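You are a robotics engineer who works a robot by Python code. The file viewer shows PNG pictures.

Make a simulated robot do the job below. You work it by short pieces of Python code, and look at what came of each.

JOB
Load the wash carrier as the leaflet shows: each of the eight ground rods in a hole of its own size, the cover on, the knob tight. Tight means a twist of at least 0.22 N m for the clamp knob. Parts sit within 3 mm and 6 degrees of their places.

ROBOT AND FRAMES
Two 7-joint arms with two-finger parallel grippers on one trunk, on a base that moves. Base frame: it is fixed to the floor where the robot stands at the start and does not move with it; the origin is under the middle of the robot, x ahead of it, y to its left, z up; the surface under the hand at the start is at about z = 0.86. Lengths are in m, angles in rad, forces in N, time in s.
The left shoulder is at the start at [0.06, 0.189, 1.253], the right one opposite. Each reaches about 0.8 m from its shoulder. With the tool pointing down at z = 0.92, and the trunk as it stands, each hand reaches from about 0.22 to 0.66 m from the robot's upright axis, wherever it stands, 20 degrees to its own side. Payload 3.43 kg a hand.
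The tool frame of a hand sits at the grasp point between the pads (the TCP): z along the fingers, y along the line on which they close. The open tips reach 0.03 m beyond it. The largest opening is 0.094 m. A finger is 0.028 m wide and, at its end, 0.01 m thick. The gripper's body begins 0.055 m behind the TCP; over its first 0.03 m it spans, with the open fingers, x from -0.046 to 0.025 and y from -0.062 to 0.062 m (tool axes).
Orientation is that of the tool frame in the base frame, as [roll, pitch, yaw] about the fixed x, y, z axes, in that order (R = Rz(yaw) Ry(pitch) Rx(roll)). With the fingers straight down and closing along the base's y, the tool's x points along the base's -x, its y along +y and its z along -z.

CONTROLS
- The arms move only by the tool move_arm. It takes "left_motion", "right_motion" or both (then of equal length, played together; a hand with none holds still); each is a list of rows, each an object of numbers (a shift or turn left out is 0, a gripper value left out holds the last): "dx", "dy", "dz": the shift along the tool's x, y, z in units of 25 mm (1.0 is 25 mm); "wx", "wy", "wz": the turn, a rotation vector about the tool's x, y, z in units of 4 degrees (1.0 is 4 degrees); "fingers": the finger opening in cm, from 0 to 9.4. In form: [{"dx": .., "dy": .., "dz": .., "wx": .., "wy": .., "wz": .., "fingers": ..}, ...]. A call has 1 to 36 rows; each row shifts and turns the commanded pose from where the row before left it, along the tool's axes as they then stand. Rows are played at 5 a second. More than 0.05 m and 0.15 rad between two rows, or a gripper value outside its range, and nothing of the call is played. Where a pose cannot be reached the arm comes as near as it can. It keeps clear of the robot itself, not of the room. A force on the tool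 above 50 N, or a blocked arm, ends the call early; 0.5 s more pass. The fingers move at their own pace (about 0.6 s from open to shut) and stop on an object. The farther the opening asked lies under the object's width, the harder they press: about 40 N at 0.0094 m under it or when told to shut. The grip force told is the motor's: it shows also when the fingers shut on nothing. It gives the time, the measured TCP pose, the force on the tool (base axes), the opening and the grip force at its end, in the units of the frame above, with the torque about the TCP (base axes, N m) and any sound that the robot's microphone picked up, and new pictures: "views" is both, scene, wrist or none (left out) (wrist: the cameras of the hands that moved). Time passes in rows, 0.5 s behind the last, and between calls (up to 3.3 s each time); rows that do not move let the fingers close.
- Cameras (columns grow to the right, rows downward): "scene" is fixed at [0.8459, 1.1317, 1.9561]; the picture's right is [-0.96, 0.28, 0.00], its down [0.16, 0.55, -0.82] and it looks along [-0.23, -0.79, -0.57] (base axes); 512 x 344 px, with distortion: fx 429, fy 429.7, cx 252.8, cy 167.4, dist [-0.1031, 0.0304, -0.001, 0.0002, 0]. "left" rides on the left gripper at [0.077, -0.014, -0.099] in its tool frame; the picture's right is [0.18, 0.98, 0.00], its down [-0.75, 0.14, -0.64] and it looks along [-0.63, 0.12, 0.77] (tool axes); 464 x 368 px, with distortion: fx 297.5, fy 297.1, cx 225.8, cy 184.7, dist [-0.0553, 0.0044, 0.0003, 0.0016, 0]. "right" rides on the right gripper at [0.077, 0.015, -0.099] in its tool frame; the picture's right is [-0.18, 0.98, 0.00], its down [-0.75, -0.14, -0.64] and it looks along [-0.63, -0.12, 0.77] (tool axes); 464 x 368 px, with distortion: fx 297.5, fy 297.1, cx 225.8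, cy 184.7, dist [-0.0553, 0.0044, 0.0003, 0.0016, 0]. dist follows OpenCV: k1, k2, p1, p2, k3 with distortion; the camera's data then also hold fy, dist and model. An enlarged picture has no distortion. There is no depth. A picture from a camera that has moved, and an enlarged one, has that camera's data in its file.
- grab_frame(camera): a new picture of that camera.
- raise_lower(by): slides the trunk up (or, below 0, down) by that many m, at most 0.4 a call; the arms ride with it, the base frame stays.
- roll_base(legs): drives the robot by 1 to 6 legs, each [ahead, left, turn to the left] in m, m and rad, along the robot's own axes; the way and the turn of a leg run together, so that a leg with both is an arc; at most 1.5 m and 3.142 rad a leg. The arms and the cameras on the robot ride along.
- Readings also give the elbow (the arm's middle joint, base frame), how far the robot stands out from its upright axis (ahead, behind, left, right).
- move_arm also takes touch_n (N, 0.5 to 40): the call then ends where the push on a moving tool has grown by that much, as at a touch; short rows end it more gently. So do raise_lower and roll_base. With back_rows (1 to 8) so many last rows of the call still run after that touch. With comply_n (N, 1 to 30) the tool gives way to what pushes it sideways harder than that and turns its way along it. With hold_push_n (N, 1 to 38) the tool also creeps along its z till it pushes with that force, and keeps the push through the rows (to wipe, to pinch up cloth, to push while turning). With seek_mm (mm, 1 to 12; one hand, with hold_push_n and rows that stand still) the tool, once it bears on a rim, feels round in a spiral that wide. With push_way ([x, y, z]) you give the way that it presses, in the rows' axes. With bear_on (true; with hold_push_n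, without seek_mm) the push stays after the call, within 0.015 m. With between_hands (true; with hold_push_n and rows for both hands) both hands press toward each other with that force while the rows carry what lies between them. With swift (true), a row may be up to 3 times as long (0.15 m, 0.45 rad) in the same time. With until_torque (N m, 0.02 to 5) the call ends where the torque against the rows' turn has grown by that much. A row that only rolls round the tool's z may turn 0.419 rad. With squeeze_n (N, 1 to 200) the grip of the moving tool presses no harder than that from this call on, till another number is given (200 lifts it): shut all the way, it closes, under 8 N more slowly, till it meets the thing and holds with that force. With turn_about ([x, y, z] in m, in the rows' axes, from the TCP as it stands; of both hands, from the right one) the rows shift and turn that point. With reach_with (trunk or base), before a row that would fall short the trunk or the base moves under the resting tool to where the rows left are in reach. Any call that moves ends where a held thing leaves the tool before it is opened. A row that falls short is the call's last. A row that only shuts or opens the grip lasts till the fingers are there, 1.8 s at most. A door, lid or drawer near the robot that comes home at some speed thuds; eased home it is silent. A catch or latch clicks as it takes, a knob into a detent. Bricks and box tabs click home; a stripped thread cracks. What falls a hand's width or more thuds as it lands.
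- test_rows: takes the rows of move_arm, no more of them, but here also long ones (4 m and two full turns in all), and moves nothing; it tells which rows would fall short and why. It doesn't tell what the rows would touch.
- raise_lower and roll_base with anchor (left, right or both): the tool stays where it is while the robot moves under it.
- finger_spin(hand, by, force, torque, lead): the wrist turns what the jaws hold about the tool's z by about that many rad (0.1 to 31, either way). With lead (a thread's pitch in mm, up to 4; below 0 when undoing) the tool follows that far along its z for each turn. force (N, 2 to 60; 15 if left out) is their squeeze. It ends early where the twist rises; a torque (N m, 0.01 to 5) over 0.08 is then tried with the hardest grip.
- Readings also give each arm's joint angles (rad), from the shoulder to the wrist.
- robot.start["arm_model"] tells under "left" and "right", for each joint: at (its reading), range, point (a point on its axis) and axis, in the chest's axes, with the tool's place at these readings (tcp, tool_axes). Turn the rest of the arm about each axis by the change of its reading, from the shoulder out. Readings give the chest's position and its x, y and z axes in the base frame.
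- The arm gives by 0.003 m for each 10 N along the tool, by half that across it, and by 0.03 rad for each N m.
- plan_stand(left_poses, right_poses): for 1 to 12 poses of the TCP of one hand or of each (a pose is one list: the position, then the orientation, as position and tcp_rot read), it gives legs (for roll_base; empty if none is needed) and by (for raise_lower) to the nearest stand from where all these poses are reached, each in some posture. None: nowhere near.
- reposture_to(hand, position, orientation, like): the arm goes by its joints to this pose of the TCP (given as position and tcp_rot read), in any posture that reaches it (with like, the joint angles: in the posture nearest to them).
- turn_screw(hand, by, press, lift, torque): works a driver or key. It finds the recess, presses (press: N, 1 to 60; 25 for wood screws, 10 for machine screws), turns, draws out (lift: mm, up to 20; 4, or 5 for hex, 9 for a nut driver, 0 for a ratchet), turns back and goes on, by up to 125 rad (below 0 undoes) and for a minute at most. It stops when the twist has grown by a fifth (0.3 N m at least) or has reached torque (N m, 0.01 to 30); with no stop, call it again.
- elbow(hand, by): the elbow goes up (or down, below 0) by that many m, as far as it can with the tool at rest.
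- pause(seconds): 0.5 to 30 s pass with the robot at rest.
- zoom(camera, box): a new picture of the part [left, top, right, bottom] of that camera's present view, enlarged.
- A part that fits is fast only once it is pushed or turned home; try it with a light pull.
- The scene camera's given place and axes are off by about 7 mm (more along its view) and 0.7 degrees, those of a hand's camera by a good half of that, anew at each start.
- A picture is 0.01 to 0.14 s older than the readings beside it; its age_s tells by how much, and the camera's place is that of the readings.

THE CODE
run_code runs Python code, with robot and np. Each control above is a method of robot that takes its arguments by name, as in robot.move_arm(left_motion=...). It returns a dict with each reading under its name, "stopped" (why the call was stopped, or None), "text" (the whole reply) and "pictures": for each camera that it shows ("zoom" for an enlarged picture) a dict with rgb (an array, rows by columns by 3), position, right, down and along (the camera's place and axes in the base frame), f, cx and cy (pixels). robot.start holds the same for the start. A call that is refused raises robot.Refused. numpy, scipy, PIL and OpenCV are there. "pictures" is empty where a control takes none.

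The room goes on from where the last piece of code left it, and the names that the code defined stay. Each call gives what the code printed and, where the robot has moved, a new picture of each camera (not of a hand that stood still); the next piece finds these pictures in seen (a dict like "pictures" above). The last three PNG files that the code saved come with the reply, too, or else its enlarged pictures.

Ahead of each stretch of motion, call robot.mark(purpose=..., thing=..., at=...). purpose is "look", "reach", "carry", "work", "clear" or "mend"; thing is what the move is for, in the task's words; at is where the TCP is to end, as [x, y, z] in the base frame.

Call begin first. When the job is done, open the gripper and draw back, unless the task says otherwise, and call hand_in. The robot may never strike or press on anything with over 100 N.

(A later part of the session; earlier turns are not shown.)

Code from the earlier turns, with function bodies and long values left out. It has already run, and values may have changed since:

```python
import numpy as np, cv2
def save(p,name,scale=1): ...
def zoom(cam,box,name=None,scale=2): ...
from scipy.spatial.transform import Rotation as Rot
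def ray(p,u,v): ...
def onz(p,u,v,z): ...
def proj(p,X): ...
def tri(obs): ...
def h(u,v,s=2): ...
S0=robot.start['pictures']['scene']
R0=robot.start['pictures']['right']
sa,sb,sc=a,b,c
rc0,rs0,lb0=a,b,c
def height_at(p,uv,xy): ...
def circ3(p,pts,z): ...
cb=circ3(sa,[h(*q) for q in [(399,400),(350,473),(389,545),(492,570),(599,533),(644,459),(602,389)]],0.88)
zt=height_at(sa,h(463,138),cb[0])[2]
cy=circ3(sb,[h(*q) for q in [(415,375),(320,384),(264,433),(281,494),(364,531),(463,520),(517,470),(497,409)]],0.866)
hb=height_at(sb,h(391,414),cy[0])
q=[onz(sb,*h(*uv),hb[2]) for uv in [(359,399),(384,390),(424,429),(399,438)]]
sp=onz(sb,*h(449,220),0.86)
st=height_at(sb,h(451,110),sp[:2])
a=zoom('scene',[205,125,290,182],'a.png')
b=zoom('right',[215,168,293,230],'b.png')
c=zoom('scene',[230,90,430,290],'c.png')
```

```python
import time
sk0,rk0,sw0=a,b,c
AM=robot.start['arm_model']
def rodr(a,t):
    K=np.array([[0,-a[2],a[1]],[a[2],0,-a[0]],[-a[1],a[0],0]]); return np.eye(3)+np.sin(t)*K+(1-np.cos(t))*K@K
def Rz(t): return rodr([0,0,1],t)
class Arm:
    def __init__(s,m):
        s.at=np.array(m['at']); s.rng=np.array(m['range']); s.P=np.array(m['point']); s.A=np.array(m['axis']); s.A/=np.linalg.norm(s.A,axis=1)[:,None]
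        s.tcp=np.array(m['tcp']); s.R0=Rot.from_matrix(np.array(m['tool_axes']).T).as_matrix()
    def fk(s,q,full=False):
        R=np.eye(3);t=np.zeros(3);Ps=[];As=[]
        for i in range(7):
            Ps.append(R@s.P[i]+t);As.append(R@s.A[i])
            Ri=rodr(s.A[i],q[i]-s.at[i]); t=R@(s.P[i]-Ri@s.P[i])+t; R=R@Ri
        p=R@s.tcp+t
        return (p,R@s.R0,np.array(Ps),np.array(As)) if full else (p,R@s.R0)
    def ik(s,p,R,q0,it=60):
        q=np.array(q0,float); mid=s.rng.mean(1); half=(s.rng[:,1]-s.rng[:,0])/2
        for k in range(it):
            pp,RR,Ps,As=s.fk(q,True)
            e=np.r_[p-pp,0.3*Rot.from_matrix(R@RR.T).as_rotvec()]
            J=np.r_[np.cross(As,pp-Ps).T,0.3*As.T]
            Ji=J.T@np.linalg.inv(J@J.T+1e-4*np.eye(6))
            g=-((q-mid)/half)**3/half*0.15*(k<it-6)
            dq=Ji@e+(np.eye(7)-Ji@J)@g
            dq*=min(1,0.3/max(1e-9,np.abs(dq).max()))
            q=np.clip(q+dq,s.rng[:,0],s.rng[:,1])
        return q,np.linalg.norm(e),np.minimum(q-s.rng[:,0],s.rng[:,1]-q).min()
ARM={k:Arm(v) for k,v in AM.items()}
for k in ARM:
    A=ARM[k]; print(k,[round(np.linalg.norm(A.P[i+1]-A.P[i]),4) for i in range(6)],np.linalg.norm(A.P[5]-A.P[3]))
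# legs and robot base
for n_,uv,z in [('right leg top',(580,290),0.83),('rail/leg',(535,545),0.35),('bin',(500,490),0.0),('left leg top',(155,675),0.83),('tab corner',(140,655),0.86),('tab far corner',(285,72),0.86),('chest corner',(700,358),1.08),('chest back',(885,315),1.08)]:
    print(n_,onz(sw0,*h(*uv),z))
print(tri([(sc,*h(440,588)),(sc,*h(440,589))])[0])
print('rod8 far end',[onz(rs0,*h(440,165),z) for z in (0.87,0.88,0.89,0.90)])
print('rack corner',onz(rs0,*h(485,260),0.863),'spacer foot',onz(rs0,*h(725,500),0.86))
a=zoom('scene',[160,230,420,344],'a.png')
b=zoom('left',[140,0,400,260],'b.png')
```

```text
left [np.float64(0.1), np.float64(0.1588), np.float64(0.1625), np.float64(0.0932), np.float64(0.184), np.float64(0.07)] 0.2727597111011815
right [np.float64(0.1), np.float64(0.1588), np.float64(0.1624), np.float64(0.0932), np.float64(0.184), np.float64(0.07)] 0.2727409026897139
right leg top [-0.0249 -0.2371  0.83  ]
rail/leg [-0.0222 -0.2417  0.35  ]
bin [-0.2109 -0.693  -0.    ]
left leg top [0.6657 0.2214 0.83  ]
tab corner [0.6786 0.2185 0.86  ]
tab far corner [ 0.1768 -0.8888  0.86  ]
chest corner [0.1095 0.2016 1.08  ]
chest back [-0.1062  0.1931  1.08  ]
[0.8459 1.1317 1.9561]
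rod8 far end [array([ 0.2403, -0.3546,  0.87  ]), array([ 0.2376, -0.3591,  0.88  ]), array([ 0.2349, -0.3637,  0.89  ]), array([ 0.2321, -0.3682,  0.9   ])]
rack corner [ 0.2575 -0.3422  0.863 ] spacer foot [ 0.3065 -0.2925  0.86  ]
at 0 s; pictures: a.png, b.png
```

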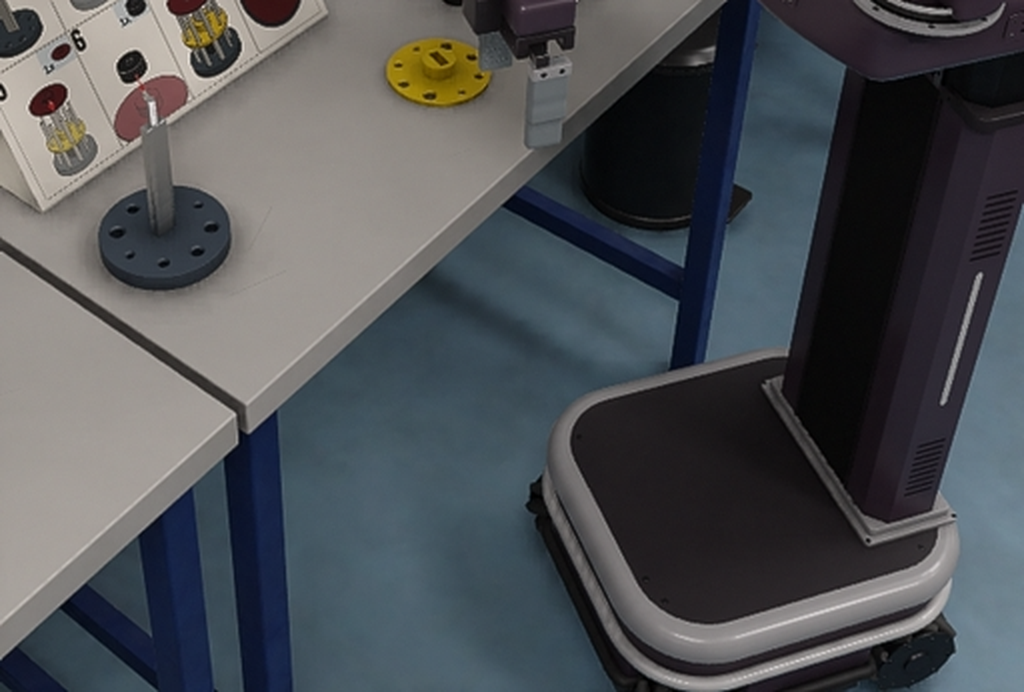

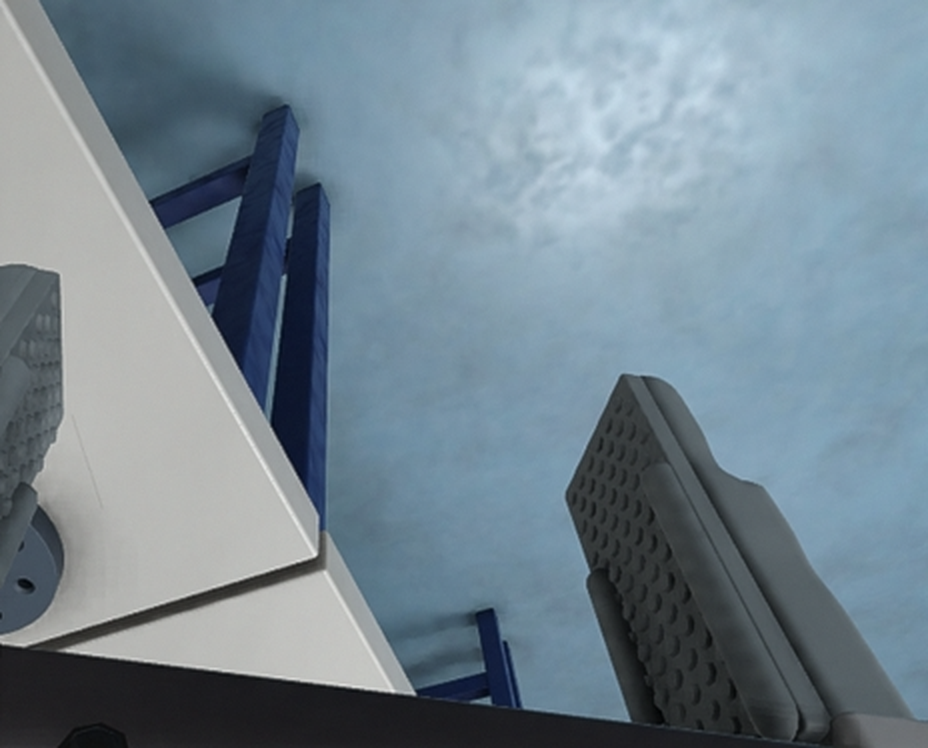

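```python
T_=np.array([0.839,0.545,0]);T_/=np.linalg.norm(T_);N_=np.array([T_[1],-T_[0],0]);Z_=np.array([0,0,1.])
def tn(t,n,z): return t*T_+n*N_+z*Z_
def hd(deg): return np.array([np.cos(np.radians(deg)),np.sin(np.radians(deg)),0])
def frame(z,r,s):
    # tool frame with tool z, and r having an x part of sign s
    x=r-(r@z)*z; x=s*x/np.linalg.norm(x); return np.c_[x,np.cross(z,x),z]
def Rpick(r,al,s): a=np.radians(al); return frame(np.cos(a)*r-np.sin(a)*Z_,r,s)
def Rins(psi,al,s): a=np.radians(al); return frame(np.sin(a)*hd(psi)-np.cos(a)*Z_,-Z_,s)
def Rdown(yaw):  # camera looks toward heading yaw
    x=-hd(yaw); return np.c_[x,np.cross(-Z_,x),-Z_]
def tochest(st,p,R):
    Rb=Rz(st[2]); return Rb.T@(p-np.array([st[0],st[1],st[3]])),Rb.T@R
def wrist_sols(hand,st,p,R,th):
    # closed form with forearm angle th from straight down; returns both wrist branches
    p,R=tochest(st,p,R); sg=1 if hand=='left' else -1
    w=p-0.205*R[:,2]-np.array([0.0587,0.189*sg,0]); az=np.arctan2(w[1],w[0]); r=np.hypot(w[0],w[1])
    e=np.array([r-0.2727*np.sin(th),w[2]+0.2727*np.cos(th)]); D=np.linalg.norm(e)
    if D>0.318 or D<0.22: return []
    f=Rz(az)@np.array([np.sin(th),0,-np.cos(th)]); y=Rz(az)@np.array([0,1.,0]); u=np.cross(y,f)
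    z=R[:,2]; out=[]
    q6=np.arccos(np.clip(z@f,-1,1))
    for b_ in (1,-1):
        ax=b_*np.cross(f,z)/max(1e-9,np.sin(q6))
        q5=np.arctan2(np.cross(y,ax)@f,y@ax); q7=np.arctan2(np.cross(ax,R[:,1])@z,ax@R[:,1])
        out.append(np.degrees([az,np.arctan2(e[0],e[1]),th,q5,b_*q6,q7]))
    return out
print(wrist_sols('right',(0,0,0,1.2527),np.array([0.2388,-0.5,1.0582]),Rdown(0),np.radians(32)))
def best(hand,st,p,R,br):
    bb=(-99,None)
    for th in np.radians(np.arange(-10,95,5)):
        s_=wrist_sols(hand,st,p,R,th)
        if not s_: continue
        v=s_[0 if br>0 else 1]
        m=min(129-abs(v[0]),164-abs(v[3]),55-v[4],v[4]+115,172-abs(v[5]),abs(v[4]),v[1]+5)
        if m>bb[0]: bb=(m,v)
    return bb
res=[]
t0=time.time()
for tr in (0.2,0.3,0.38):
  for nr in (-0.1,0.0,0.1):
    for head in (-57,-80):
      st=(*tn(tr,nr,0)[:2],np.radians(head),1.3)
      for al in (30,45):
        for end in (1,-1):
          for s in (1,-1):
            for br in (1,-1):
              ps=[best('right',st,tn(t,0.32 if end>0 else 0.435,0.9),Rpick(end*N_,al,s),br) for t in (-0.265,-0.007)]
              mp=min(x[0] for x in ps)
              if mp<5: continue
              ok=[]
              for psi in range(-180,180,30):
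                  ii=[best('right',st,tn(0.591,0.384,z),Rins(psi,al,s),br) for z in (1.0,1.08)]
                  if min(x[0] for x in ii)>8: ok.append((psi,int(min(x[0] for x in ii)),ii[0][1].round().astype(int).tolist()))
              if ok: res.append((tr,nr,head,al,end,s,br,int(mp),ps[0][1].round().astype(int).tolist(),ps[1][1].round().astype(int).tolist(),ok))
print(time.time()-t0,len(res))
for r in res: print(r[:10],[(o[0],o[1]) for o in r[10]])
```

```text
[]
2.2164947986602783 29
(0.3, -0.1, -57, 30, 1, -1, -1, 50, [-64, 131, 60, -107, -55, 73], [-33, 96, -5, -31, -64, -3]) [(30, 11)]
(0.3, -0.1, -57, 45, 1, 1, 1, 14, [-60, 94, 30, 86, 38, 45], [-29, 86, 5, 149, 41, 4]) [(-30, 26), (0, 26), (30, 14)]
(0.3, -0.1, -57, 45, 1, -1, -1, 43, [-60, 110, 50, -117, -44, 74], [-29, 87, -10, -25, -54, -6]) [(-60, 35), (-30, 26), (0, 13), (30, 38)]
(0.3, -0.1, -80, 45, 1, 1, 1, 17, [-28, 96, 35, 85, 34, 54], [3, 90, 20, 147, 27, 15]) [(-30, 24), (0, 26)]
(0.3, -0.1, -80, 45, 1, 1, -1, 7, [-28, 112, 55, -121, -40, -94], [3, 90, 20, -33, -27, -165]) [(-30, 14), (0, 13)]
(0.3, -0.1, -80, 45, 1, -1, 1, 11, [-28, 96, 35, 85, 34, -126], [3, 169, 85, 21, 44, -30]) [(-30, 24), (0, 25)]
(0.3, -0.1, -80, 45, 1, -1, -1, 39, [-28, 112, 55, -121, -40, 86], [3, 87, 0, -20, -45, 0]) [(-30, 14), (0, 13)]
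(0.3, 0.0, -80, 30, 1, -1, -1, 50, [-43, 134, 60, -108, -56, 72], [-11, 97, -5, -33, -64, -3]) [(30, 12)]
(0.3, 0.0, -80, 45, 1, 1, 1, 9, [-39, 92, 25, 90, 39, 37], [-6, 85, 0, 151, 45, 0]) [(-30, 27), (0, 25), (30, 18)]
(0.3, 0.0, -80, 45, 1, -1, -1, 44, [-39, 111, 50, -118, -45, 73], [-6, 87, -10, -26, -54, -6]) [(-60, 35), (-30, 27), (0, 11), (30, 38)]
(0.38, -0.1, -57, 30, 1, 1, -1, 45, [-68, 118, 55, -106, -56, -114], [-47, 178, 75, -118, -46, -82]) [(-90, 15), (-60, 20), (-30, 8), (30, 20), (60, 16)]
(0.38, -0.1, -57, 30, 1, -1, -1, 56, [-68, 118, 55, -106, -56, 66], [-47, 96, 5, -49, -57, 4]) [(-90, 15), (-60, 20), (-30, 8), (30, 20), (60, 16)]
(0.38, -0.1, -57, 45, 1, 1, 1, 8, [-65, 105, 50, 62, 47, 72], [-42, 88, 15, 124, 35, 18]) [(-60, 12), (-30, 19), (0, 17), (30, 14)]
(0.38, -0.1, -57, 45, 1, 1, -1, 19, [-65, 105, 50, -118, -47, -108], [-42, 175, 85, -144, -54, -56]) [(-90, 30), (-60, 42), (-30, 19), (0, 17), (30, 42), (60, 32)]
(0.38, -0.1, -57, 45, 1, -1, 1, 8, [-65, 105, 50, 62, 47, -108], [-42, 88, 15, 124, 35, -162]) [(-60, 12), (-30, 19), (0, 17), (30, 14)]
(0.38, -0.1, -57, 45, 1, -1, -1, 45, [-65, 105, 50, -118, -47, 72], [-42, 87, -5, -39, -49, -4]) [(-90, 30), (-60, 42), (-30, 19), (0, 17), (30, 42), (60, 32)]
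(0.38, 0.0, -57, 30, 1, -1, -1, 49, [-80, 104, 35, -101, -60, 41], [-67, 96, -5, -65, -62, -5]) [(-120, 9), (-90, 18), (-60, 28), (-30, 22), (30, 28), (60, 23), (90, 14)]
(0.38, 0.0, -57, 45, 1, 1, 1, 7, [-76, 96, 35, 69, 47, 49], [-60, 86, 0, 120, 45, 0]) [(-60, 9), (-30, 24), (0, 11), (30, 23)]
(0.38, 0.0, -57, 45, 1, -1, -1, 48, [-76, 99, 40, -115, -49, 55], [-60, 87, -10, -52, -51, -11]) [(-90, 31), (-60, 47), (-30, 24), (0, 11), (30, 32), (60, 42), (90, 25)]
(0.38, 0.0, -80, 30, 1, -1, -1, 56, [-47, 119, 55, -106, -58, 65], [-27, 97, 5, -52, -57, 5]) [(-90, 15), (-60, 21), (-30, 11), (30, 20), (60, 17)]
(0.38, 0.0, -80, 45, 1, 1, 1, 11, [-43, 98, 40, 70, 44, 59], [-21, 87, 10, 127, 38, 11]) [(-60, 10), (-30, 20), (0, 15), (30, 17)]
(0.38, 0.0, -80, 45, 1, 1, -1, 20, [-43, 102, 45, -115, -46, -115], [-21, 180, 85, -143, -56, -58]) [(-90, 30), (-60, 44), (-30, 20), (0, 15), (30, 41), (60, 34)]
(0.38, 0.0, -80, 45, 1, -1, -1, 45, [-43, 102, 45, -115, -46, 65], [-21, 87, -5, -41, -49, -5]) [(-90, 30), (-60, 44), (-30, 20), (0, 15), (30, 41), (60, 34)]
(0.38, 0.1, -57, 30, 1, -1, -1, 34, [-92, 104, 35, -110, -67, 39], [-95, 97, -10, -89, -60, -12]) [(-90, 16), (-60, 30), (-30, 25), (30, 18), (60, 35), (90, 20), (120, 8)]
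(0.38, 0.1, -57, 45, 1, 1, -1, 5, [-88, 99, 40, -122, -56, -129], [-85, 87, -10, -76, -47, 166]) [(-120, 13), (-90, 27), (-60, 49), (-30, 33), (0, 30), (30, 31), (60, 48), (90, 31), (120, 16)]
(0.38, 0.1, -57, 45, 1, -1, -1, 41, [-88, 96, 35, -119, -54, 45], [-85, 87, -10, -76, -47, -14]) [(-120, 13), (-90, 27), (-60, 45), (-30, 31), (30, 24), (60, 48), (90, 31), (120, 16)]
(0.38, 0.1, -80, 30, 1, -1, -1, 53, [-59, 104, 35, -102, -61, 40], [-49, 97, -5, -69, -62, -5]) [(-120, 8), (-90, 17), (-60, 28), (-30, 24), (30, 27), (60, 26), (90, 14)]
(0.38, 0.1, -80, 45, 1, 1, 1, 6, [-55, 96, 35, 68, 48, 49], [-40, 86, -5, 121, 47, -6]) [(-30, 26), (30, 24)]
(0.38, 0.1, -80, 45, 1, -1, -1, 48, [-55, 96, 35, -112, -48, 49], [-40, 87, -10, -56, -50, -12]) [(-90, 29), (-60, 36), (-30, 26), (30, 30), (60, 45), (90, 26)]
at 0 s; pictures: none, as the robot has not moved
```

```python
def solve(hand,st,p,R,seeds):
    pc,Rc=tochest(st,p,R); bb=None
    for q0 in seeds:
        q0=np.array(q0,float); sg=1 if hand=='left' else -1
        w=pc-0.205*Rc[:,2]-np.array([0.0587,0.189*sg,0]); q0[0]=sg*np.arctan2(w[1],w[0])
        q,e,m=ARM[hand].ik(pc,Rc,q0,80)
        sc_=m-100*max(0,e-5e-4)
        if bb is None or sc_>bb[0]: bb=(sc_,q,e,m)
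    return bb[1:]
sdV=[[0,0.5,0.6,1.5,0,0.5,j] for j in (-1.5,0,1.5)]
sdR=[[0,0.8,0.8,1.2,j5,-0.8,j7] for j5 in (-1.5,1.5) for j7 in (-1.5,0,1.5)]
for st in [(*tn(0.355,0.07,0)[:2],np.radians(-57),1.253),(*tn(0.355,0.07,0)[:2],np.radians(-57),1.31),(*tn(0.345,0.04,0)[:2],np.radians(-45),1.31)]:
    print(st)
    for n_,p in [('knob',tn(0.085,0.65,0.895)),('knobup',tn(0.085,0.65,1.0)),('cover',tn(-0.055,0.594,0.9)),('plate',tn(.221,.349,.9)),('spacer',tn(.094,.42,.9)),('carr hi',tn(.591,.384,1.11)),('carr lo',tn(.591,.384,.92))]:
        q,e,m=solve('right',st,p,Rdown(-57),sdV); print(n_,np.degrees(q).round(),round(e,4),round(np.degrees(m)))
    for t in (-0.265,-0.007):
        q,e,m=solve('right',st,tn(t,0.305,0.905),Rpick(N_,48,-1),sdR); print('pick',t,np.degrees(q).round(),round(e,4),round(np.degrees(m)))
    for psi in (-75,-57,-35):
        for z in (1.0,1.09):
            q,e,m=solve('right',st,tn(.591,.384,z),Rins(psi,48,-1),sdR); print('ins',psi,z,np.degrees(q).round(),round(e,4),round(np.degrees(m)))
f0=onz(S0,169,229,0.86);f1=onz(S0,243,178,0.86)
for uv,f in [((134,156),f0),((215,114),f1)]:
    o,d=ray(S0,*uv); k=((f-o)@T_)/(d@T_); P=o+k*d; print('leaflet',f@T_,f@N_,'top',P@T_,P@N_,P[2])
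```

```text
(np.float64(0.3358361870339208), np.float64(0.13468131079892756), np.float64(-0.9948376736367679), 1.253)
knob [ 9. 77.  8. 52.  0. 44. -9.] 0.0 11
knobup [ 9. 61.  8. 61.  0. 50. -9.] 0.0 5
cover [ 26.  73.  10.  57.   0.  41. -26.] 0.0 14
plate [-14.  31.  51. 109.  -0. -11.  14.] 0.0 38
spacer [ 14.  37.  43.  98.   1.   2. -15.] 0.0 49
carr hi [-59.  43.   8.  74.   0.  55.  59.] 0.0 0
carr lo [-59.  65.  13.  66.   0.  37.  59.] 0.0 18
pick -0.265 [  85.   59.   34.   63. -110.  -45.   35.] 0.0 44
pick -0.007 [ 77.  42.  55. 107. -56. -52. -31.] 0.0 40
ins -75 1.0 [-77.  50.  40.  49. 123. -62. 133.] 0.0 39
ins -75 1.09 [-77.  39.  34.  60. 126. -65. 127.] 0.0 38
ins -57 1.0 [-76.  38.  53.  55. 108. -49. 134.] 0.0 38
ins -57 1.09 [-76.  29.  41.  71. 112. -51. 128.] 0.0 44
ins -35 1.0 [-73.  27.  61.  65.  78. -36. 144.] 0.0 28
ins -35 1.09 [-73.  19.  47.  82.  86. -35. 134.] 0.0 37
(np.float64(0.3358361870339208), np.float64(0.13468131079892756), np.float64(-0.9948376736367679), 1.31)
knob [ 9. 89.  4. 43.  0. 44. -9.] 0.0 11
knobup [ 9. 69.  9. 57.  0. 46. -9.] 0.0 9
cover [ 26.  84.   8.  49.   0.  40. -26.] 0.0 15
plate [-14.  44.  51. 100.  -0. -15.  14.] 0.0 44
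spacer [ 14.  48.  44.  90.  -1.  -2. -13.] 0.0 51
carr hi [-59.  48.  10.  74.   0.  48.  59.] 0.0 7
carr lo [-59.  74.  12.  59.   0.  34.  59.] 0.0 21
pick -0.265 [  85.   72.   28.   58. -108.  -45.   32.] 0.0 44
pick -0.007 [ 77.  56.  53.  98. -54. -53. -34.] 0.0 42
ins -75 1.0 [-77.  62.  35.  46. 121. -60. 136.] 0.0 36
ins -75 1.09 [-77.  46.  37.  55. 124. -63. 131.] 0.0 40
ins -57 1.0 [-76.  48.  52.  49. 105. -48. 138.] 0.0 34
ins -57 1.09 [-76.  33.  52.  59. 110. -50. 131.] 0.0 41
ins -35 1.0 [-73.  37.  63.  56.  74. -37. 150.] 0.0 22
ins -35 1.09 [-73.  23.  58.  70.  81. -36. 140.] 0.0 32
(np.float64(0.31110788075787743), np.float64(0.15439198985161856), np.float64(-0.7853981633974483), 1.31)
knob [ 22.  87.   6.  46.   0.  42. -10.] 0.0 13
knobup [ 22.  67.   9.  60.   0.  44. -10.] 0.0 11
cover [ 39.  83.   8.  51.   0.  39. -27.] 0.0 16
plate [ -1.  44.  52. 101.  -0. -17.  13.] 0.0 43
spacer [ 28.  48.  45.  91.  -0.  -3. -15.] 0.0 50
carr hi [-47.  47.  10.  77.   0.  46.  59.] 0.0 9
carr lo [-47.  72.  14.  62.   0.  32.  59.] 0.0 23
pick -0.265 [  98.   74.   26.   57. -110.  -45.   33.] 0.0 31
pick -0.007 [ 92.  55.  55.  96. -57. -51. -33.] 0.0 37
ins -75 1.0 [-66.  59.  38.  47. 121. -60. 138.] 0.0 34
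ins -75 1.09 [-66.  42.  44.  52. 124. -63. 131.] 0.0 40
ins -57 1.0 [-65.  47.  54.  50. 104. -48. 140.] 0.0 32
ins -57 1.09 [-65.  31.  53.  61. 109. -50. 133.] 0.0 39
ins -35 1.0 [-62.  36.  64.  58.  72. -38. 152.] 0.0 20
ins -35 1.09 [-62.  22.  58.  73.  80. -36. 143.] 0.0 29
leaflet 0.6379353895497455 0.5092171932610328 top 0.6379353895497456 0.6548282713130583 1.1226701501991188
leaflet 0.21883933913575118 0.5121662986142512 top 0.21883933913575132 0.6636640896760058 1.1178566237293526
at 0 s; pictures: none, as the robot has not moved
```

```python
LAST=dict(robot.start); LOG=[]
def upd(r):
    for k,v in r.items():
        if k not in('pictures','text'): LAST[k]=v
    LOG.append({k:v for k,v in r.items() if k!='pictures'})
    return r
def pose(hand):
    return np.array(LAST[hand+'_position'],float),Rot.from_euler('xyz',LAST[hand+'_tcp_rot']).as_matrix()
goal=tn(0.35,0.05,0); th=np.radians(-48)
V=np.array([[np.sin(th),-(1-np.cos(th))],[1-np.cos(th),np.sin(th)]])/th
al=np.linalg.solve(V,goal[:2]); print(goal,al)
robot.mark(purpose='reach',thing='spacer sleeve',at=[0.307,-0.297,0.90])
r=upd(robot.raise_lower(by=0.06)); print(r['stopped'],r['chest position'])
r=upd(robot.roll_base(legs=[[float(al[0]),float(al[1]),float(th)]])); print(r['text'])
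```

```text
[0.3207 0.1487 0.    ] [0.2395 0.2743]
None [0.0021, -0.0009, 1.3135]
time_s: 3.8
left_position: [0.7322, -0.0583, 1.1877]
left_tcp_rot: [3.141, -0.005, 2.283]
left_contact_force: [0.5, -0.2, -0.1]
left_wrist_torque: [0.01, -0.01, 0.01]
left_finger_gap: 0.0941
left_grip_force: 0.0
left_joint angles: [-0.042, 0.284, 0.297, 1.862, -0.002, 0.698, 0.044]
left_elbow: [0.6062, 0.1002, 1.578]
right_position: [0.1023, -0.3579, 1.1188]
right_tcp_rot: [3.141, -0.001, 2.283]
right_contact_force: [-0.1, 0.4, 1.0]
right_wrist_torque: [0.01, 0.0, 0.03]
right_finger_gap: 0.0941
right_grip_force: 0.1
right_joint angles: [1.054, 0.241, 0.679, 1.67, 0.002, 0.553, -1.054]
right_elbow: [0.1572, -0.1948, 1.5378]
trunk travel left (down, up): [-0.885, 0.105]
robot x, y, heading: [0.3271, 0.1467, -0.859]
stands out: [0.47, 0.234, 0.258, 0.56]
chest position: [0.3264, 0.1464, 1.3129]
chest axes: [[0.6531, -0.7573, -0.0025], [0.7573, 0.6531, -0.001], [0.0024, -0.0013, 1.0]]
at 4 s; pictures: scene, right, left
```

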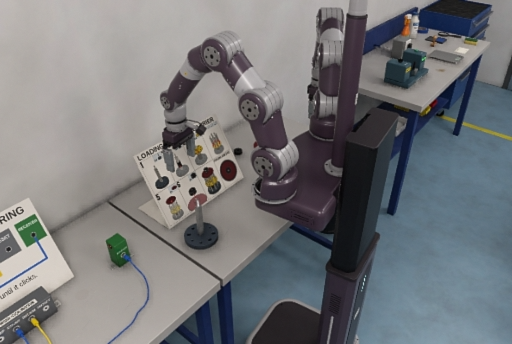

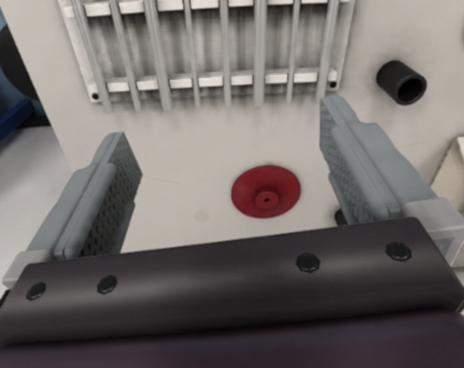

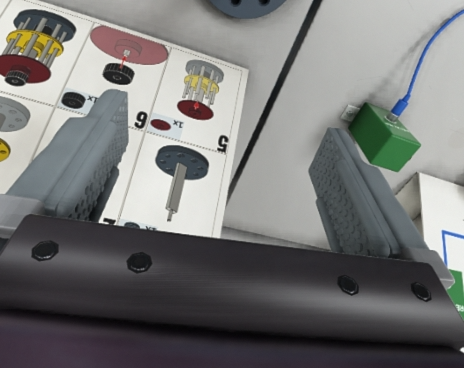

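```python
P1=dict(seen); POSE1={k:pose(k) for k in('left','right')}
print({k:v for k,v in seen['right'].items() if k!='rgb'})
ra1=zoom('right',[55,0,215,127],'a.png')
rb1=zoom('right',[205,0,365,127],'b.png')
rc1=zoom('right',[355,45,445,117],'c.png')
rd1=zoom('right',[220,155,310,227])
print(rd1['rgb'].shape, rd1['position'])
```

```text
{'position': array([ 0.0636, -0.2893,  1.2167]), 'right': array([ 0.8648,  0.502 , -0.0012]), 'down': array([ 0.3862, -0.6639,  0.6404]), 'along': array([ 0.3207, -0.5543, -0.7681]), 'f': 297.5, 'cx': 225.8, 'cy': 184.7, 'fy': 297.1, 'dist': array([-0.0553,  0.0044,  0.0003,  0.0016,  0.    ]), 'model': 'radial', 'age_s': 0.025}
(374, 464, 3) [ 0.0636 -0.2893  1.2167]
at 4 s; pictures: a.png, b.png, c.png
```

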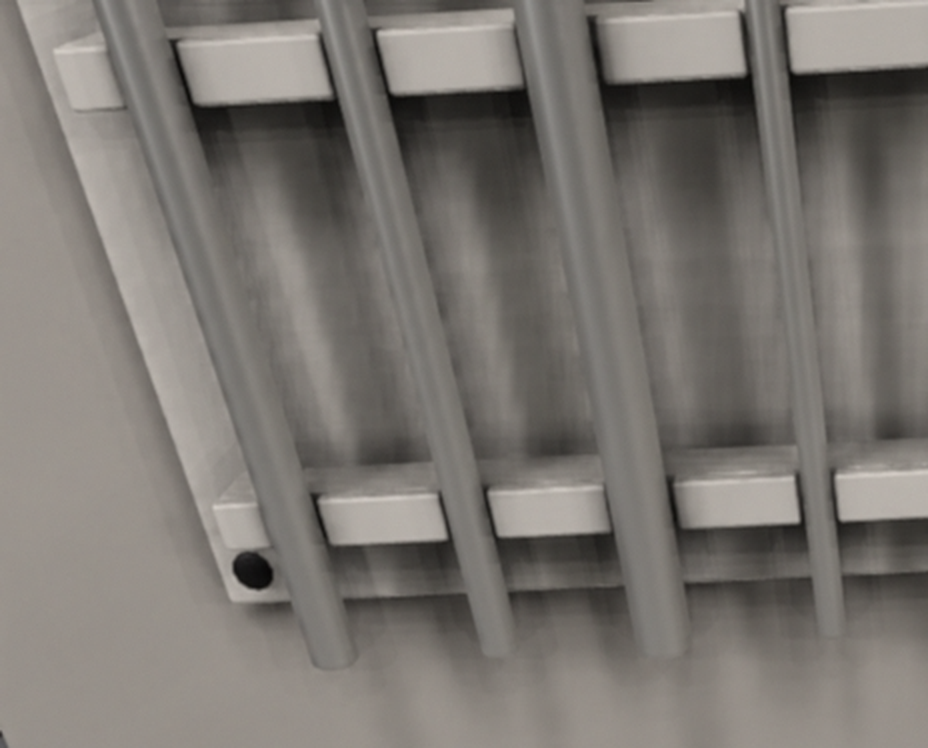

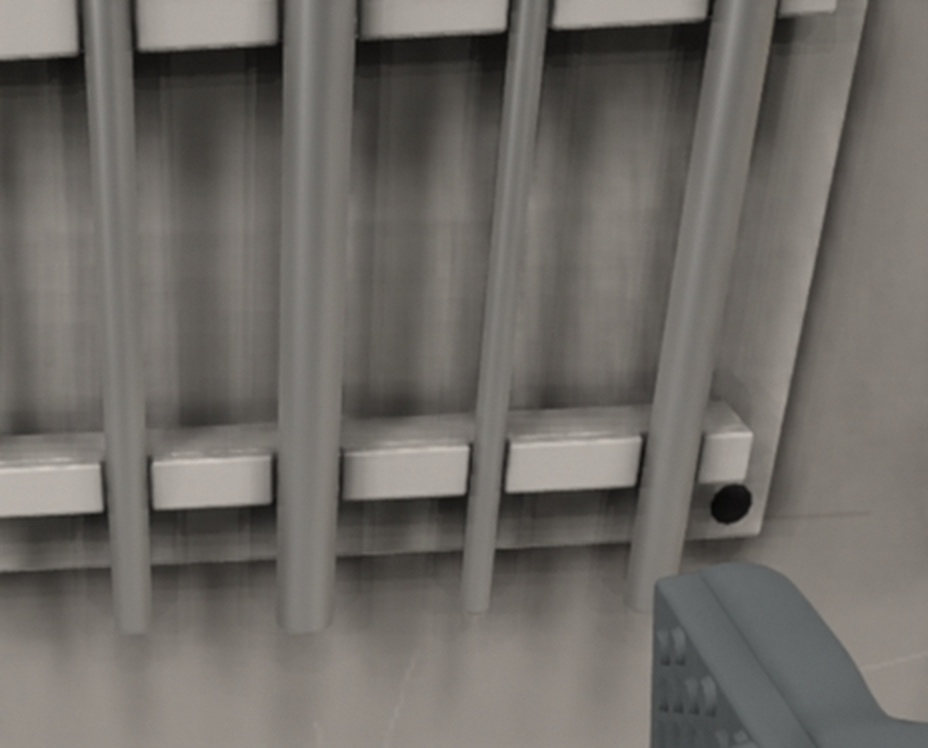

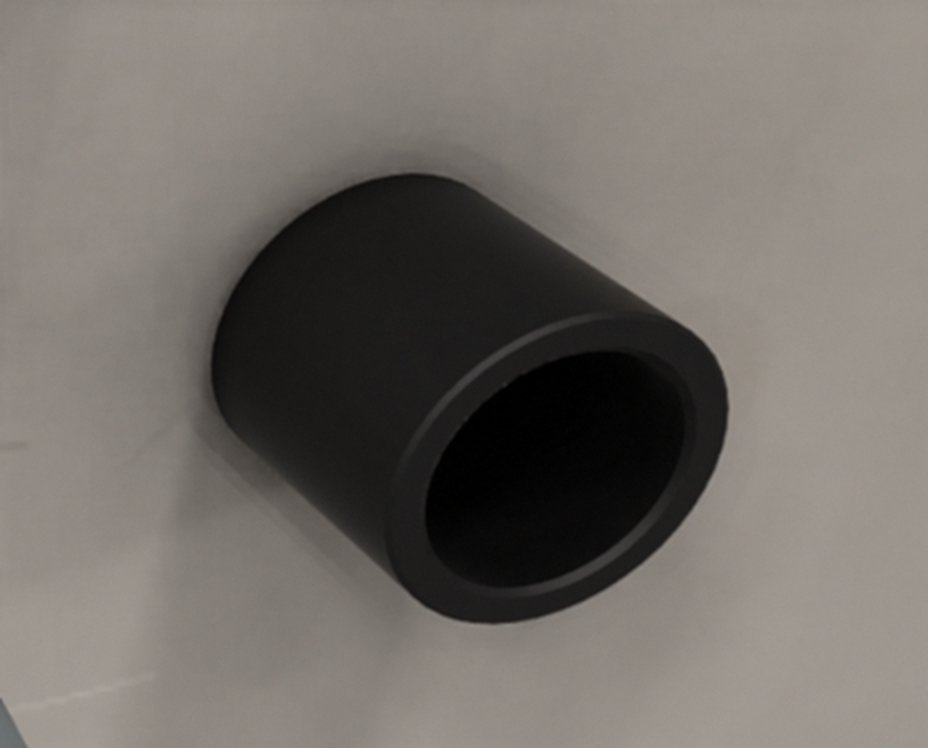

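```python
save(rd1,'d.png',2)
def ttn(P): P=np.asarray(P); return np.round([P@T_,P@N_,P[2]],4)
for n_,obs in [('screw',[(rs0,*h(514,188)),(rb1,*h(731,504))]),('corner',[(rs0,*h(485,259)),(rb1,*h(760,534))]),('rod8 end',[(rs0,*h(438,163)),(rb1,*h(653,596))]),('rail corner',[(rs0,*h(646,116)),(rb1,*h(746,480))]),('rail corner2',[(rs0,*h(718,62)),(rb1,*h(751,434))])]:
    X,e=tri(obs); print(n_,X,ttn(X),e)
for z in (0.905,0.91,0.915):
    print(z,circ3(rc1,[h(*q) for q in [(386,530),(490,623),(728,410),(620,314),(440,405),(640,570)]],z),circ3(rs0,[h(*q) for q in [(764,630),(830,698),(810,530),(900,482),(900,682)]],z))
print(circ3(rc1,[h(*q) for q in [(212,370),(250,265),(330,196),(410,173),(222,412)]],0.86),circ3(rs0,[h(*q) for q in [(598,520),(630,440),(700,383),(755,371)]],0.86))
```

```text
screw [ 0.246  -0.3407  0.8634] [0.0207 0.4197 0.8634] [array([-1.77, -4.8 ]), array([3.49, 1.16])]
corner [ 0.2563 -0.3427  0.8626] [0.0282 0.427  0.8626] [array([-1.45, -3.75]), array([2.8 , 0.96])]
rod8 end [ 0.2356 -0.361   0.8822] [0.0009 0.4311 0.8822] [array([-1.48, -3.76]), array([2.6 , 0.83])]
rail corner [ 0.2351 -0.3329  0.8818] [0.0158 0.4073 0.8818] [array([-1.19, -3.14]), array([2.26, 0.72])]
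rail corner2 [ 0.2294 -0.3254  0.8827] [0.0151 0.3979 0.8827] [array([-1.58, -4.55]), array([3.21, 1.01])]
0.905 (array([ 0.3011, -0.2956]), np.float64(0.01786585841140391), np.float64(0.0002469169421229628)) (array([ 0.3035, -0.2931]), np.float64(0.018076136822529357), np.float64(0.0008902178242859125))
0.91 (array([ 0.2973, -0.2955]), np.float64(0.017579271013086876), np.float64(0.00024295613136707597)) (array([ 0.3007, -0.2969]), np.float64(0.017716054415706076), np.float64(0.0008724844014919471))
0.915 (array([ 0.2935, -0.2954]), np.float64(0.017292683614763937), np.float64(0.0002389953206188601)) (array([ 0.2979, -0.3007]), np.float64(0.01735597200888072), np.float64(0.0008547509786991127))
(array([ 0.2981, -0.2957]), np.float64(0.017805153005102582), np.float64(1.8831152677277474e-05)) (array([ 0.3017, -0.2964]), np.float64(0.017581861078149047), np.float64(0.0001921425809118249))
at 4 s; pictures: d.png
```

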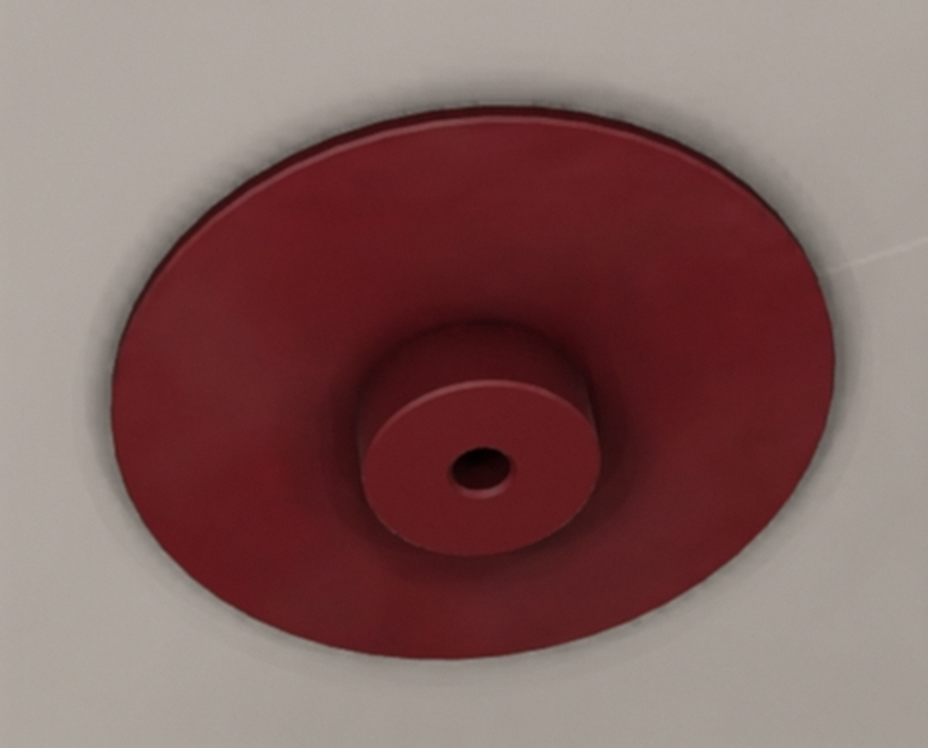

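```python
def stand():
    A=np.array(LAST['chest axes']); c=LAST['chest position']
    return (c[0],c[1],np.arctan2(A[0][1],A[0][0]),c[2])
st=stand(); print(st)
sdP=[[0,0.6,0.7,1.4,j5,0.6,j7] for j5 in (-1.5,0,1.5) for j7 in (-1.5,0,1.5)]
def both(n_,g,R,z0,hand='right'):
    p=g-z0*R[:,2]; s_=n_
    for sd in (sdP,sdR):
        q,e,m=solve(hand,st,p,R,sd); s_+=f'  | {np.degrees(q).round().astype(int).tolist()} e{e*1e3:.1f} m{np.degrees(m):.0f}'
    print(s_)
for psi in (-10,10,33,60): both(f'spacer pick {psi}',np.array([0.299,-0.296,0.897]),Rins(psi,50,-1),0.015)
for psi in (20,33,50,70):
    for z in (0.915,1.09): both(f'spacer place {psi} {z}',np.array([0.70,0.0,z]),Rins(psi,50,-1),0.015)
for psi in (95,105,120,140): both(f'plate pick {psi}',np.array([0.372,-0.168,0.873]),Rins(psi,32,-1),0.022)
for psi in (23,33,48,68):
    for z in (0.94,1.06): both(f'plate place {psi} {z}',np.array([0.70,0.0,z]),Rins(psi,32,-1),0.022)
both('left obs',tn(0.775,0.435,1.18),Rdown(-160),0,'left')
```

```text
(0.3264, 0.1464, np.float64(-0.8591439350715638), 1.3129)
spacer pick -10  | [61, 63, 43, 87, 90, 49, -16] e0.0 m6  | [61, 75, 20, 102, -85, -49, 157] e0.0 m15
spacer pick 10  | [57, 74, 20, 91, 68, 48, -7] e0.0 m7  | [57, 75, 18, 93, 68, 48, -7] e0.0 m7
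spacer pick 33  | [51, 62, 54, 50, -140, -61, -167] e0.0 m5  | [51, 62, 52, 52, -140, -61, -168] e0.0 m4
spacer pick 60  | [42, 72, 38, 48, -157, -70, -169] e0.0 m3  | [42, 73, 35, 51, -157, -69, -169] e0.0 m3
spacer place 20 0.915  | [-43, 48, 69, 54, 149, 42, 6] e0.0 m13  | [-43, 48, 69, 54, 149, 42, 6] e0.0 m13
spacer place 20 1.09  | [-43, 14, 61, 87, 142, 34, 15] e0.0 m21  | [-43, 13, 62, 86, 142, 34, 16] e0.0 m21
spacer place 33 0.915  | [-37, 51, 65, 51, 126, 42, 14] e0.0 m13  | [-37, 51, 65, 51, 126, 42, 13] e0.0 m13
spacer place 33 1.09  | [-37, 17, 59, 81, -64, -37, -153] e0.0 m19  | [-37, 17, 59, 82, -64, -37, -154] e0.0 m18
spacer place 50 0.915  | [-33, 57, 59, 44, -84, -45, -154] e0.0 m18  | [-33, 57, 59, 45, -84, -45, -154] e0.0 m18
spacer place 50 1.09  | [-33, 23, 57, 72, -93, -45, -142] e0.0 m30  | [-33, 24, 56, 72, -93, -45, -142] e0.0 m30
spacer place 70 0.915  | [-31, 70, 40, 42, -110, -54, -145] e0.0 m27  | [-31, 70, 40, 43, -110, -54, -146] e0.0 m26
spacer place 70 1.09  | [-31, 33, 52, 56, -116, -59, -134] e0.0 m38  | [-31, 34, 51, 58, -116, -58, -134] e0.0 m38
plate pick 95  | [10, 69, 20, 98, 32, 26, -7] e0.0 m29  | [10, 70, 18, 99, 32, 26, -7] e0.0 m29
plate pick 105  | [6, 70, 18, 97, 23, 27, -4] e0.0 m28  | [6, 71, 17, 98, 23, 27, -4] e0.0 m28
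plate pick 120  | [1, 71, 17, 96, 11, 28, -1] e0.0 m27  | [1, 71, 16, 97, 11, 28, -1] e0.0 m27
plate pick 140  | [-6, 71, 17, 95, -3, 29, 0] e0.0 m26  | [-6, 72, 15, 96, -3, 29, 0] e0.0 m26
plate place 23 0.94  | [-45, 39, 59, 64, 128, 18, 27] e0.0 m36  | [-45, 36, 65, 58, 122, 17, 33] e0.0 m30
plate place 23 1.06  | [-45, 23, 47, 86, 106, 15, 50] e0.0 m40  | [-45, 29, 34, 95, 117, 16, 38] e0.0 m39
plate place 33 0.94  | [-42, 40, 60, 60, 104, 21, 39] e0.0 m34  | [-42, 49, 40, 77, 119, 23, 24] e0.0 m32
plate place 33 1.06  | [-42, 21, 52, 78, -98, -20, -117] e0.0 m39  | [-42, 23, 48, 81, -94, -20, -121] e0.0 m41
plate place 48 0.94  | [-39, 44, 58, 54, -102, -27, -130] e0.0 m37  | [-39, 44, 55, 56, -101, -27, -131] e0.0 m40
plate place 48 1.06  | [-39, 27, 47, 76, -113, -29, -117] e0.0 m45  | [-39, 30, 40, 81, -110, -29, -121] e0.0 m48
plate place 68 0.94  | [-37, 53, 47, 51, -123, -39, -128] e0.0 m41  | [-37, 54, 42, 55, -122, -38, -130] e0.0 m42
plate place 68 1.06  | [-37, 34, 44, 65, -130, -43, -119] e0.0 m34  | [-37, 37, 35, 72, -128, -42, -122] e0.0 m36
left obs  | [25, 29, 9, 98, 0, 44, -136] e0.0 m11  | [25, 29, 9, 98, 0, 44, -136] e0.0 m11
at 4 s; pictures: none, as the robot has not moved
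```

```python
from scipy.spatial.transform import Slerp
def path(p0,R0,wps,v=0.04,w=0.13,win=2.0,n=None):
    # wps: (p,R[,speed factor]); returns a list of poses, one per row, eased and with rounded corners
    P=[np.array(p0)];Rs=[R0];T=[0.]
    for wp in wps:
        p,R=np.array(wp[0],float),wp[1]; k=wp[2] if len(wp)>2 else 1.
        d=max(np.linalg.norm(p-P[-1])/(v*k),Rot.from_matrix(Rs[-1].T@R).magnitude()/(w*k),1e-3)
        P.append(p);Rs.append(R);T.append(T[-1]+d)
    T=np.array(T);P=np.array(P);sl=Slerp(T,Rot.from_matrix(np.array(Rs)))
    tot=T[-1]+win
    n=n or max(1,int(np.ceil(tot)))
    out=[]
    for i in range(1,n+1):
        ts=np.clip(tot*i/n-np.linspace(0,win,21),0,T[-1])
        out.append((np.array([np.interp(ts,T,P[:,j]).mean() for j in range(3)]),sl(ts).mean().as_matrix()))
    return out
def rows_of(p0,R0,poses,fingers=None):
    rows=[];p,R=p0,R0
    for i,(q,S) in enumerate(poses):
        d=R.T@(q-p)/0.025; wv=np.degrees(Rot.from_matrix(R.T@S).as_rotvec())/4
        row=dict(dx=float(d[0]),dy=float(d[1]),dz=float(d[2]),wx=float(wv[0]),wy=float(wv[1]),wz=float(wv[2]))
        if fingers is not None:
            f=fingers(i,len(poses)) if callable(fingers) else fingers
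            if f is not None: row['fingers']=float(f)
        rows.append(row);p,R=q,S
    return rows
def mk(hand,wps,fingers=None,**kw):
    p0,R0=pose(hand); return rows_of(p0,R0,path(p0,R0,wps,**kw),fingers)
def brief(r,hand='right'):
    print('t',r['time_s'],'stop:',r['stopped'],'| pos',r[hand+'_position'],'F',r[hand+'_contact_force'],'Tq',r[hand+'_wrist_torque'],'gap',r[hand+'_finger_gap'],'grip',r[hand+'_grip_force'],'q',np.degrees(r[hand+'_joint angles']).round().astype(int).tolist(),'chest z',r['chest position'][2])
    ex=[l for l in r['text'].split('\n') if not l.startswith(('time_s','left_','right_','trunk travel','robot x','stands out','chest '))]
    if ex: print('   ',ex)
def err(hand,p,R):
    q,S=pose(hand); print('   err mm',((q-p)*1e3).round(2),'deg',np.degrees(Rot.from_matrix(S@R.T).as_rotvec()).round(2))
def go(hand,wps,fingers=None,pk={},**kw):
    rows=mk(hand,wps,fingers,**pk)
    r=upd(robot.move_arm(**{hand+'_motion':rows},**kw)); brief(r,hand); err(hand,wps[-1][0],wps[-1][1]); return r
SPC=np.array([0.299,-0.296,0.898]); Rsp=Rins(5,45,-1)
pre=SPC+[0,0,0.07]-0.016*Rsp[:,2]
p0,R0=pose('right')
mid=(np.array([0.22,-0.33,1.07]),Rins(-20,28,-1)@Rz(np.radians(-35)))
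wr=[(pre,Rsp)]
rr=mk('right',wr,6.5); n=len(rr)
pl=tn(0.78,0.435,1.18); Rl=Rdown(-160)
rl=mk('left',[(pl,Rl)],n=max(n,18)); rr=mk('right',wr,6.5,n=max(n,18))
print(n,robot.test_rows(right_motion=rr,left_motion=rl)['text'])
q=np.array(LAST['right_joint angles'])
for p,R in path(p0,R0,wr,n=max(n,18)):
    q,e,m=ARM['right'].ik(*tochest(st,p,R),q,15); print(p.round(3),np.degrees(q).round(),round(e*1e3,1))
```

```text
20 every row is in reach
[ 0.105 -0.357  1.117] [ 60.  18.  33.  99.  -0.  31. -58.] 0.0
[ 0.112 -0.355  1.111] [ 59.  21.  29. 101.   1.  32. -53.] 0.0
[ 0.123 -0.351  1.103] [ 58.  25.  25. 102.   2.  33. -47.] 0.0
[ 0.133 -0.348  1.096] [ 58.  28.  23. 103.   4.  35. -41.] 0.0
[ 0.143 -0.344  1.088] [ 57.  31.  21. 103.   7.  36. -36.] 0.0
[ 0.154 -0.341  1.08 ] [ 57.  34.  19. 103.   9.  38. -32.] 0.0
[ 0.164 -0.338  1.072] [ 56.  37.  18. 103.  13.  39. -28.] 0.0
[ 0.174 -0.334  1.065] [ 56.  39.  17. 103.  16.  40. -24.] 0.0
[ 0.185 -0.331  1.057] [ 56.  41.  17. 103.  20.  41. -20.] 0.0
[ 0.195 -0.327  1.049] [ 56.  43.  17. 103.  24.  41. -17.] 0.0
[ 0.205 -0.324  1.041] [ 56.  45.  17. 103.  28.  42. -14.] 0.0
[ 0.216 -0.321  1.034] [ 56.  46.  17. 103.  32.  42. -12.] 0.0
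[ 0.226 -0.317  1.026] [ 56.  48.  18. 103.  37.  42. -10.] 0.0
[ 0.236 -0.314  1.018] [ 57.  49.  19. 103.  43.  42.  -9.] 0.0
[ 0.247 -0.31   1.01 ] [ 57.  50.  20. 104.  48.  42.  -7.] 0.0
[ 0.257 -0.307  1.002] [ 57.  51.  21. 104.  54.  42.  -7.] 0.0
[ 0.267 -0.304  0.995] [ 57.  52.  23. 104.  61.  42.  -7.] 0.0
[ 0.278 -0.3    0.987] [ 56.  53.  26. 104.  68.  43.  -7.] 0.0
[ 0.285 -0.298  0.981] [ 56.  53.  28. 104.  73.  43.  -7.] 0.0
[ 0.288 -0.297  0.979] [ 56.  53.  29. 103.  75.  43.  -7.] 0.0
at 4 s; pictures: scene
```

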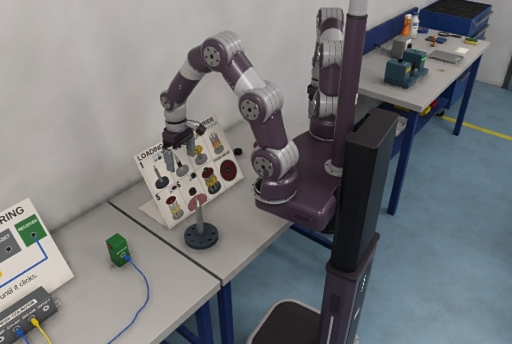

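```python
robot.mark(purpose='reach',thing='spacer sleeve',at=[float(x) for x in SPC-0.016*Rsp[:,2]])
r=upd(robot.move_arm(right_motion=rr,left_motion=rl)); brief(r); err('right',pre,Rsp); brief(r,'left'); err('left',pl,Rl)
```

```text
t 9.0 stop: None | pos [0.2868, -0.2968, 0.9788] F [0.7, -0.6, 0.2] Tq [0.0, 0.02, 0.0] gap 0.065 grip 0.0 q [56, 41, 50, 89, 69, 45, 0] chest z 1.3123
    ["left joints allow a turn about the tool's z of: [0.524, -5.411]", "right joints allow a turn about the tool's z of: [3.142, -3.316]"]
   err mm [-0.93  0.19 -0.51] deg [0.17 0.15 0.23]
t 9.0 stop: None | pos [0.8899, 0.0607, 1.1821] F [0.2, -0.1, 0.1] Tq [0.03, 0.0, 0.01] gap 0.0941 grip 0.1 q [26, 26, 15, 93, 0, 46, -137] chest z 1.3123
    ["left joints allow a turn about the tool's z of: [0.524, -5.411]", "right joints allow a turn about the tool's z of: [3.142, -3.316]"]
   err mm [-1.17  0.59  2.1 ] deg [-0.18  0.06 -0.12]
at 9 s; pictures: scene, right, left
```

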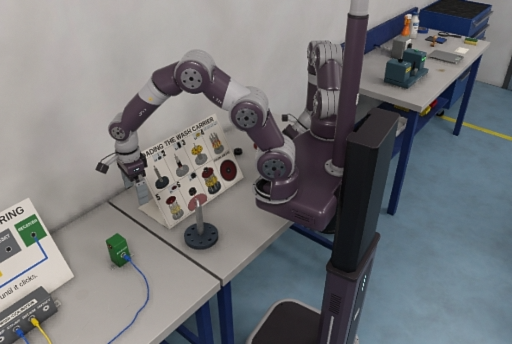

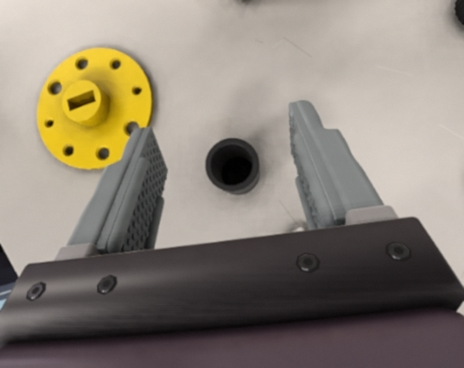

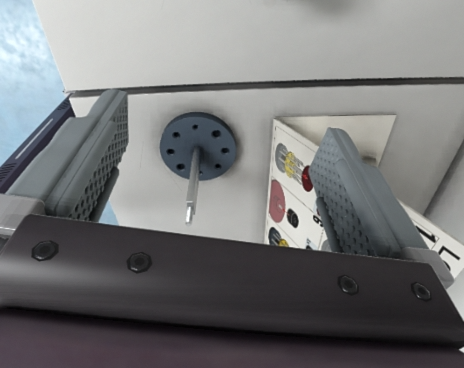

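```python
P2=dict(seen)
def zoom(cam,box,name=None,scale=2):
    z=robot.zoom(camera=cam,box=[int(round(x)) for x in box])
    p=z['pictures']['zoom']; p['cam']=cam
    if cam!='scene': p['tool']=(np.array(z.get(cam+'_position',LAST[cam+'_position'])),Rot.from_euler('xyz',z.get(cam+'_tcp_rot',LAST[cam+'_tcp_rot'])).as_matrix())
    if name: save(p,name,scale)
    return p
for p_,k in [(rc0,0),(rs0,0),(rk0,0),(ra1,1),(rb1,1),(rc1,1),(rd1,1)]:
    p_['cam']='right'
    p_['tool']=POSE1['right'] if k else (np.array(robot.start['right_position']),Rot.from_euler('xyz',robot.start['right_tcp_rot']).as_matrix())
rs2=zoom('right',[194,134,272,196],'a.png')
ry2=zoom('right',[15,40,180,175],'b.png')
lc2=zoom('left',[120,105,275,230],'c.png')
for p_ in (rc0,ra1,rs2,ry2):
    t_,R_=p_['tool']; print(R_.T@(p_['position']-t_),R_.T@p_['along'],R_.T@p_['right'],p_['f'],p_['cx'],p_['cy'])
print(robot.grab_frame(camera='right').keys())
```

```text
[ 0.0767  0.0163 -0.0977] [-0.6308 -0.1184  0.7669] [-0.1837  0.983   0.0007] 794.0 262.4 452.1
[ 0.0773  0.0156 -0.0978] [-0.6299 -0.1199  0.7674] [-0.1852  0.9826  0.0016] 821.2 493.7 533.4
[ 0.0767  0.0119 -0.0994] [-0.6303 -0.1182  0.7673] [-0.1859  0.9825 -0.0013] 1764.2 189.3 304.2
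[ 0.0767  0.0119 -0.0994] [-0.6303 -0.1182  0.7673] [-0.1859  0.9825 -0.0013] 782.9 583.1 399.2
dict_keys(['stopped', 'text', 'taken', 'pictures'])
at 9 s; pictures: a.png, b.png, c.png
```

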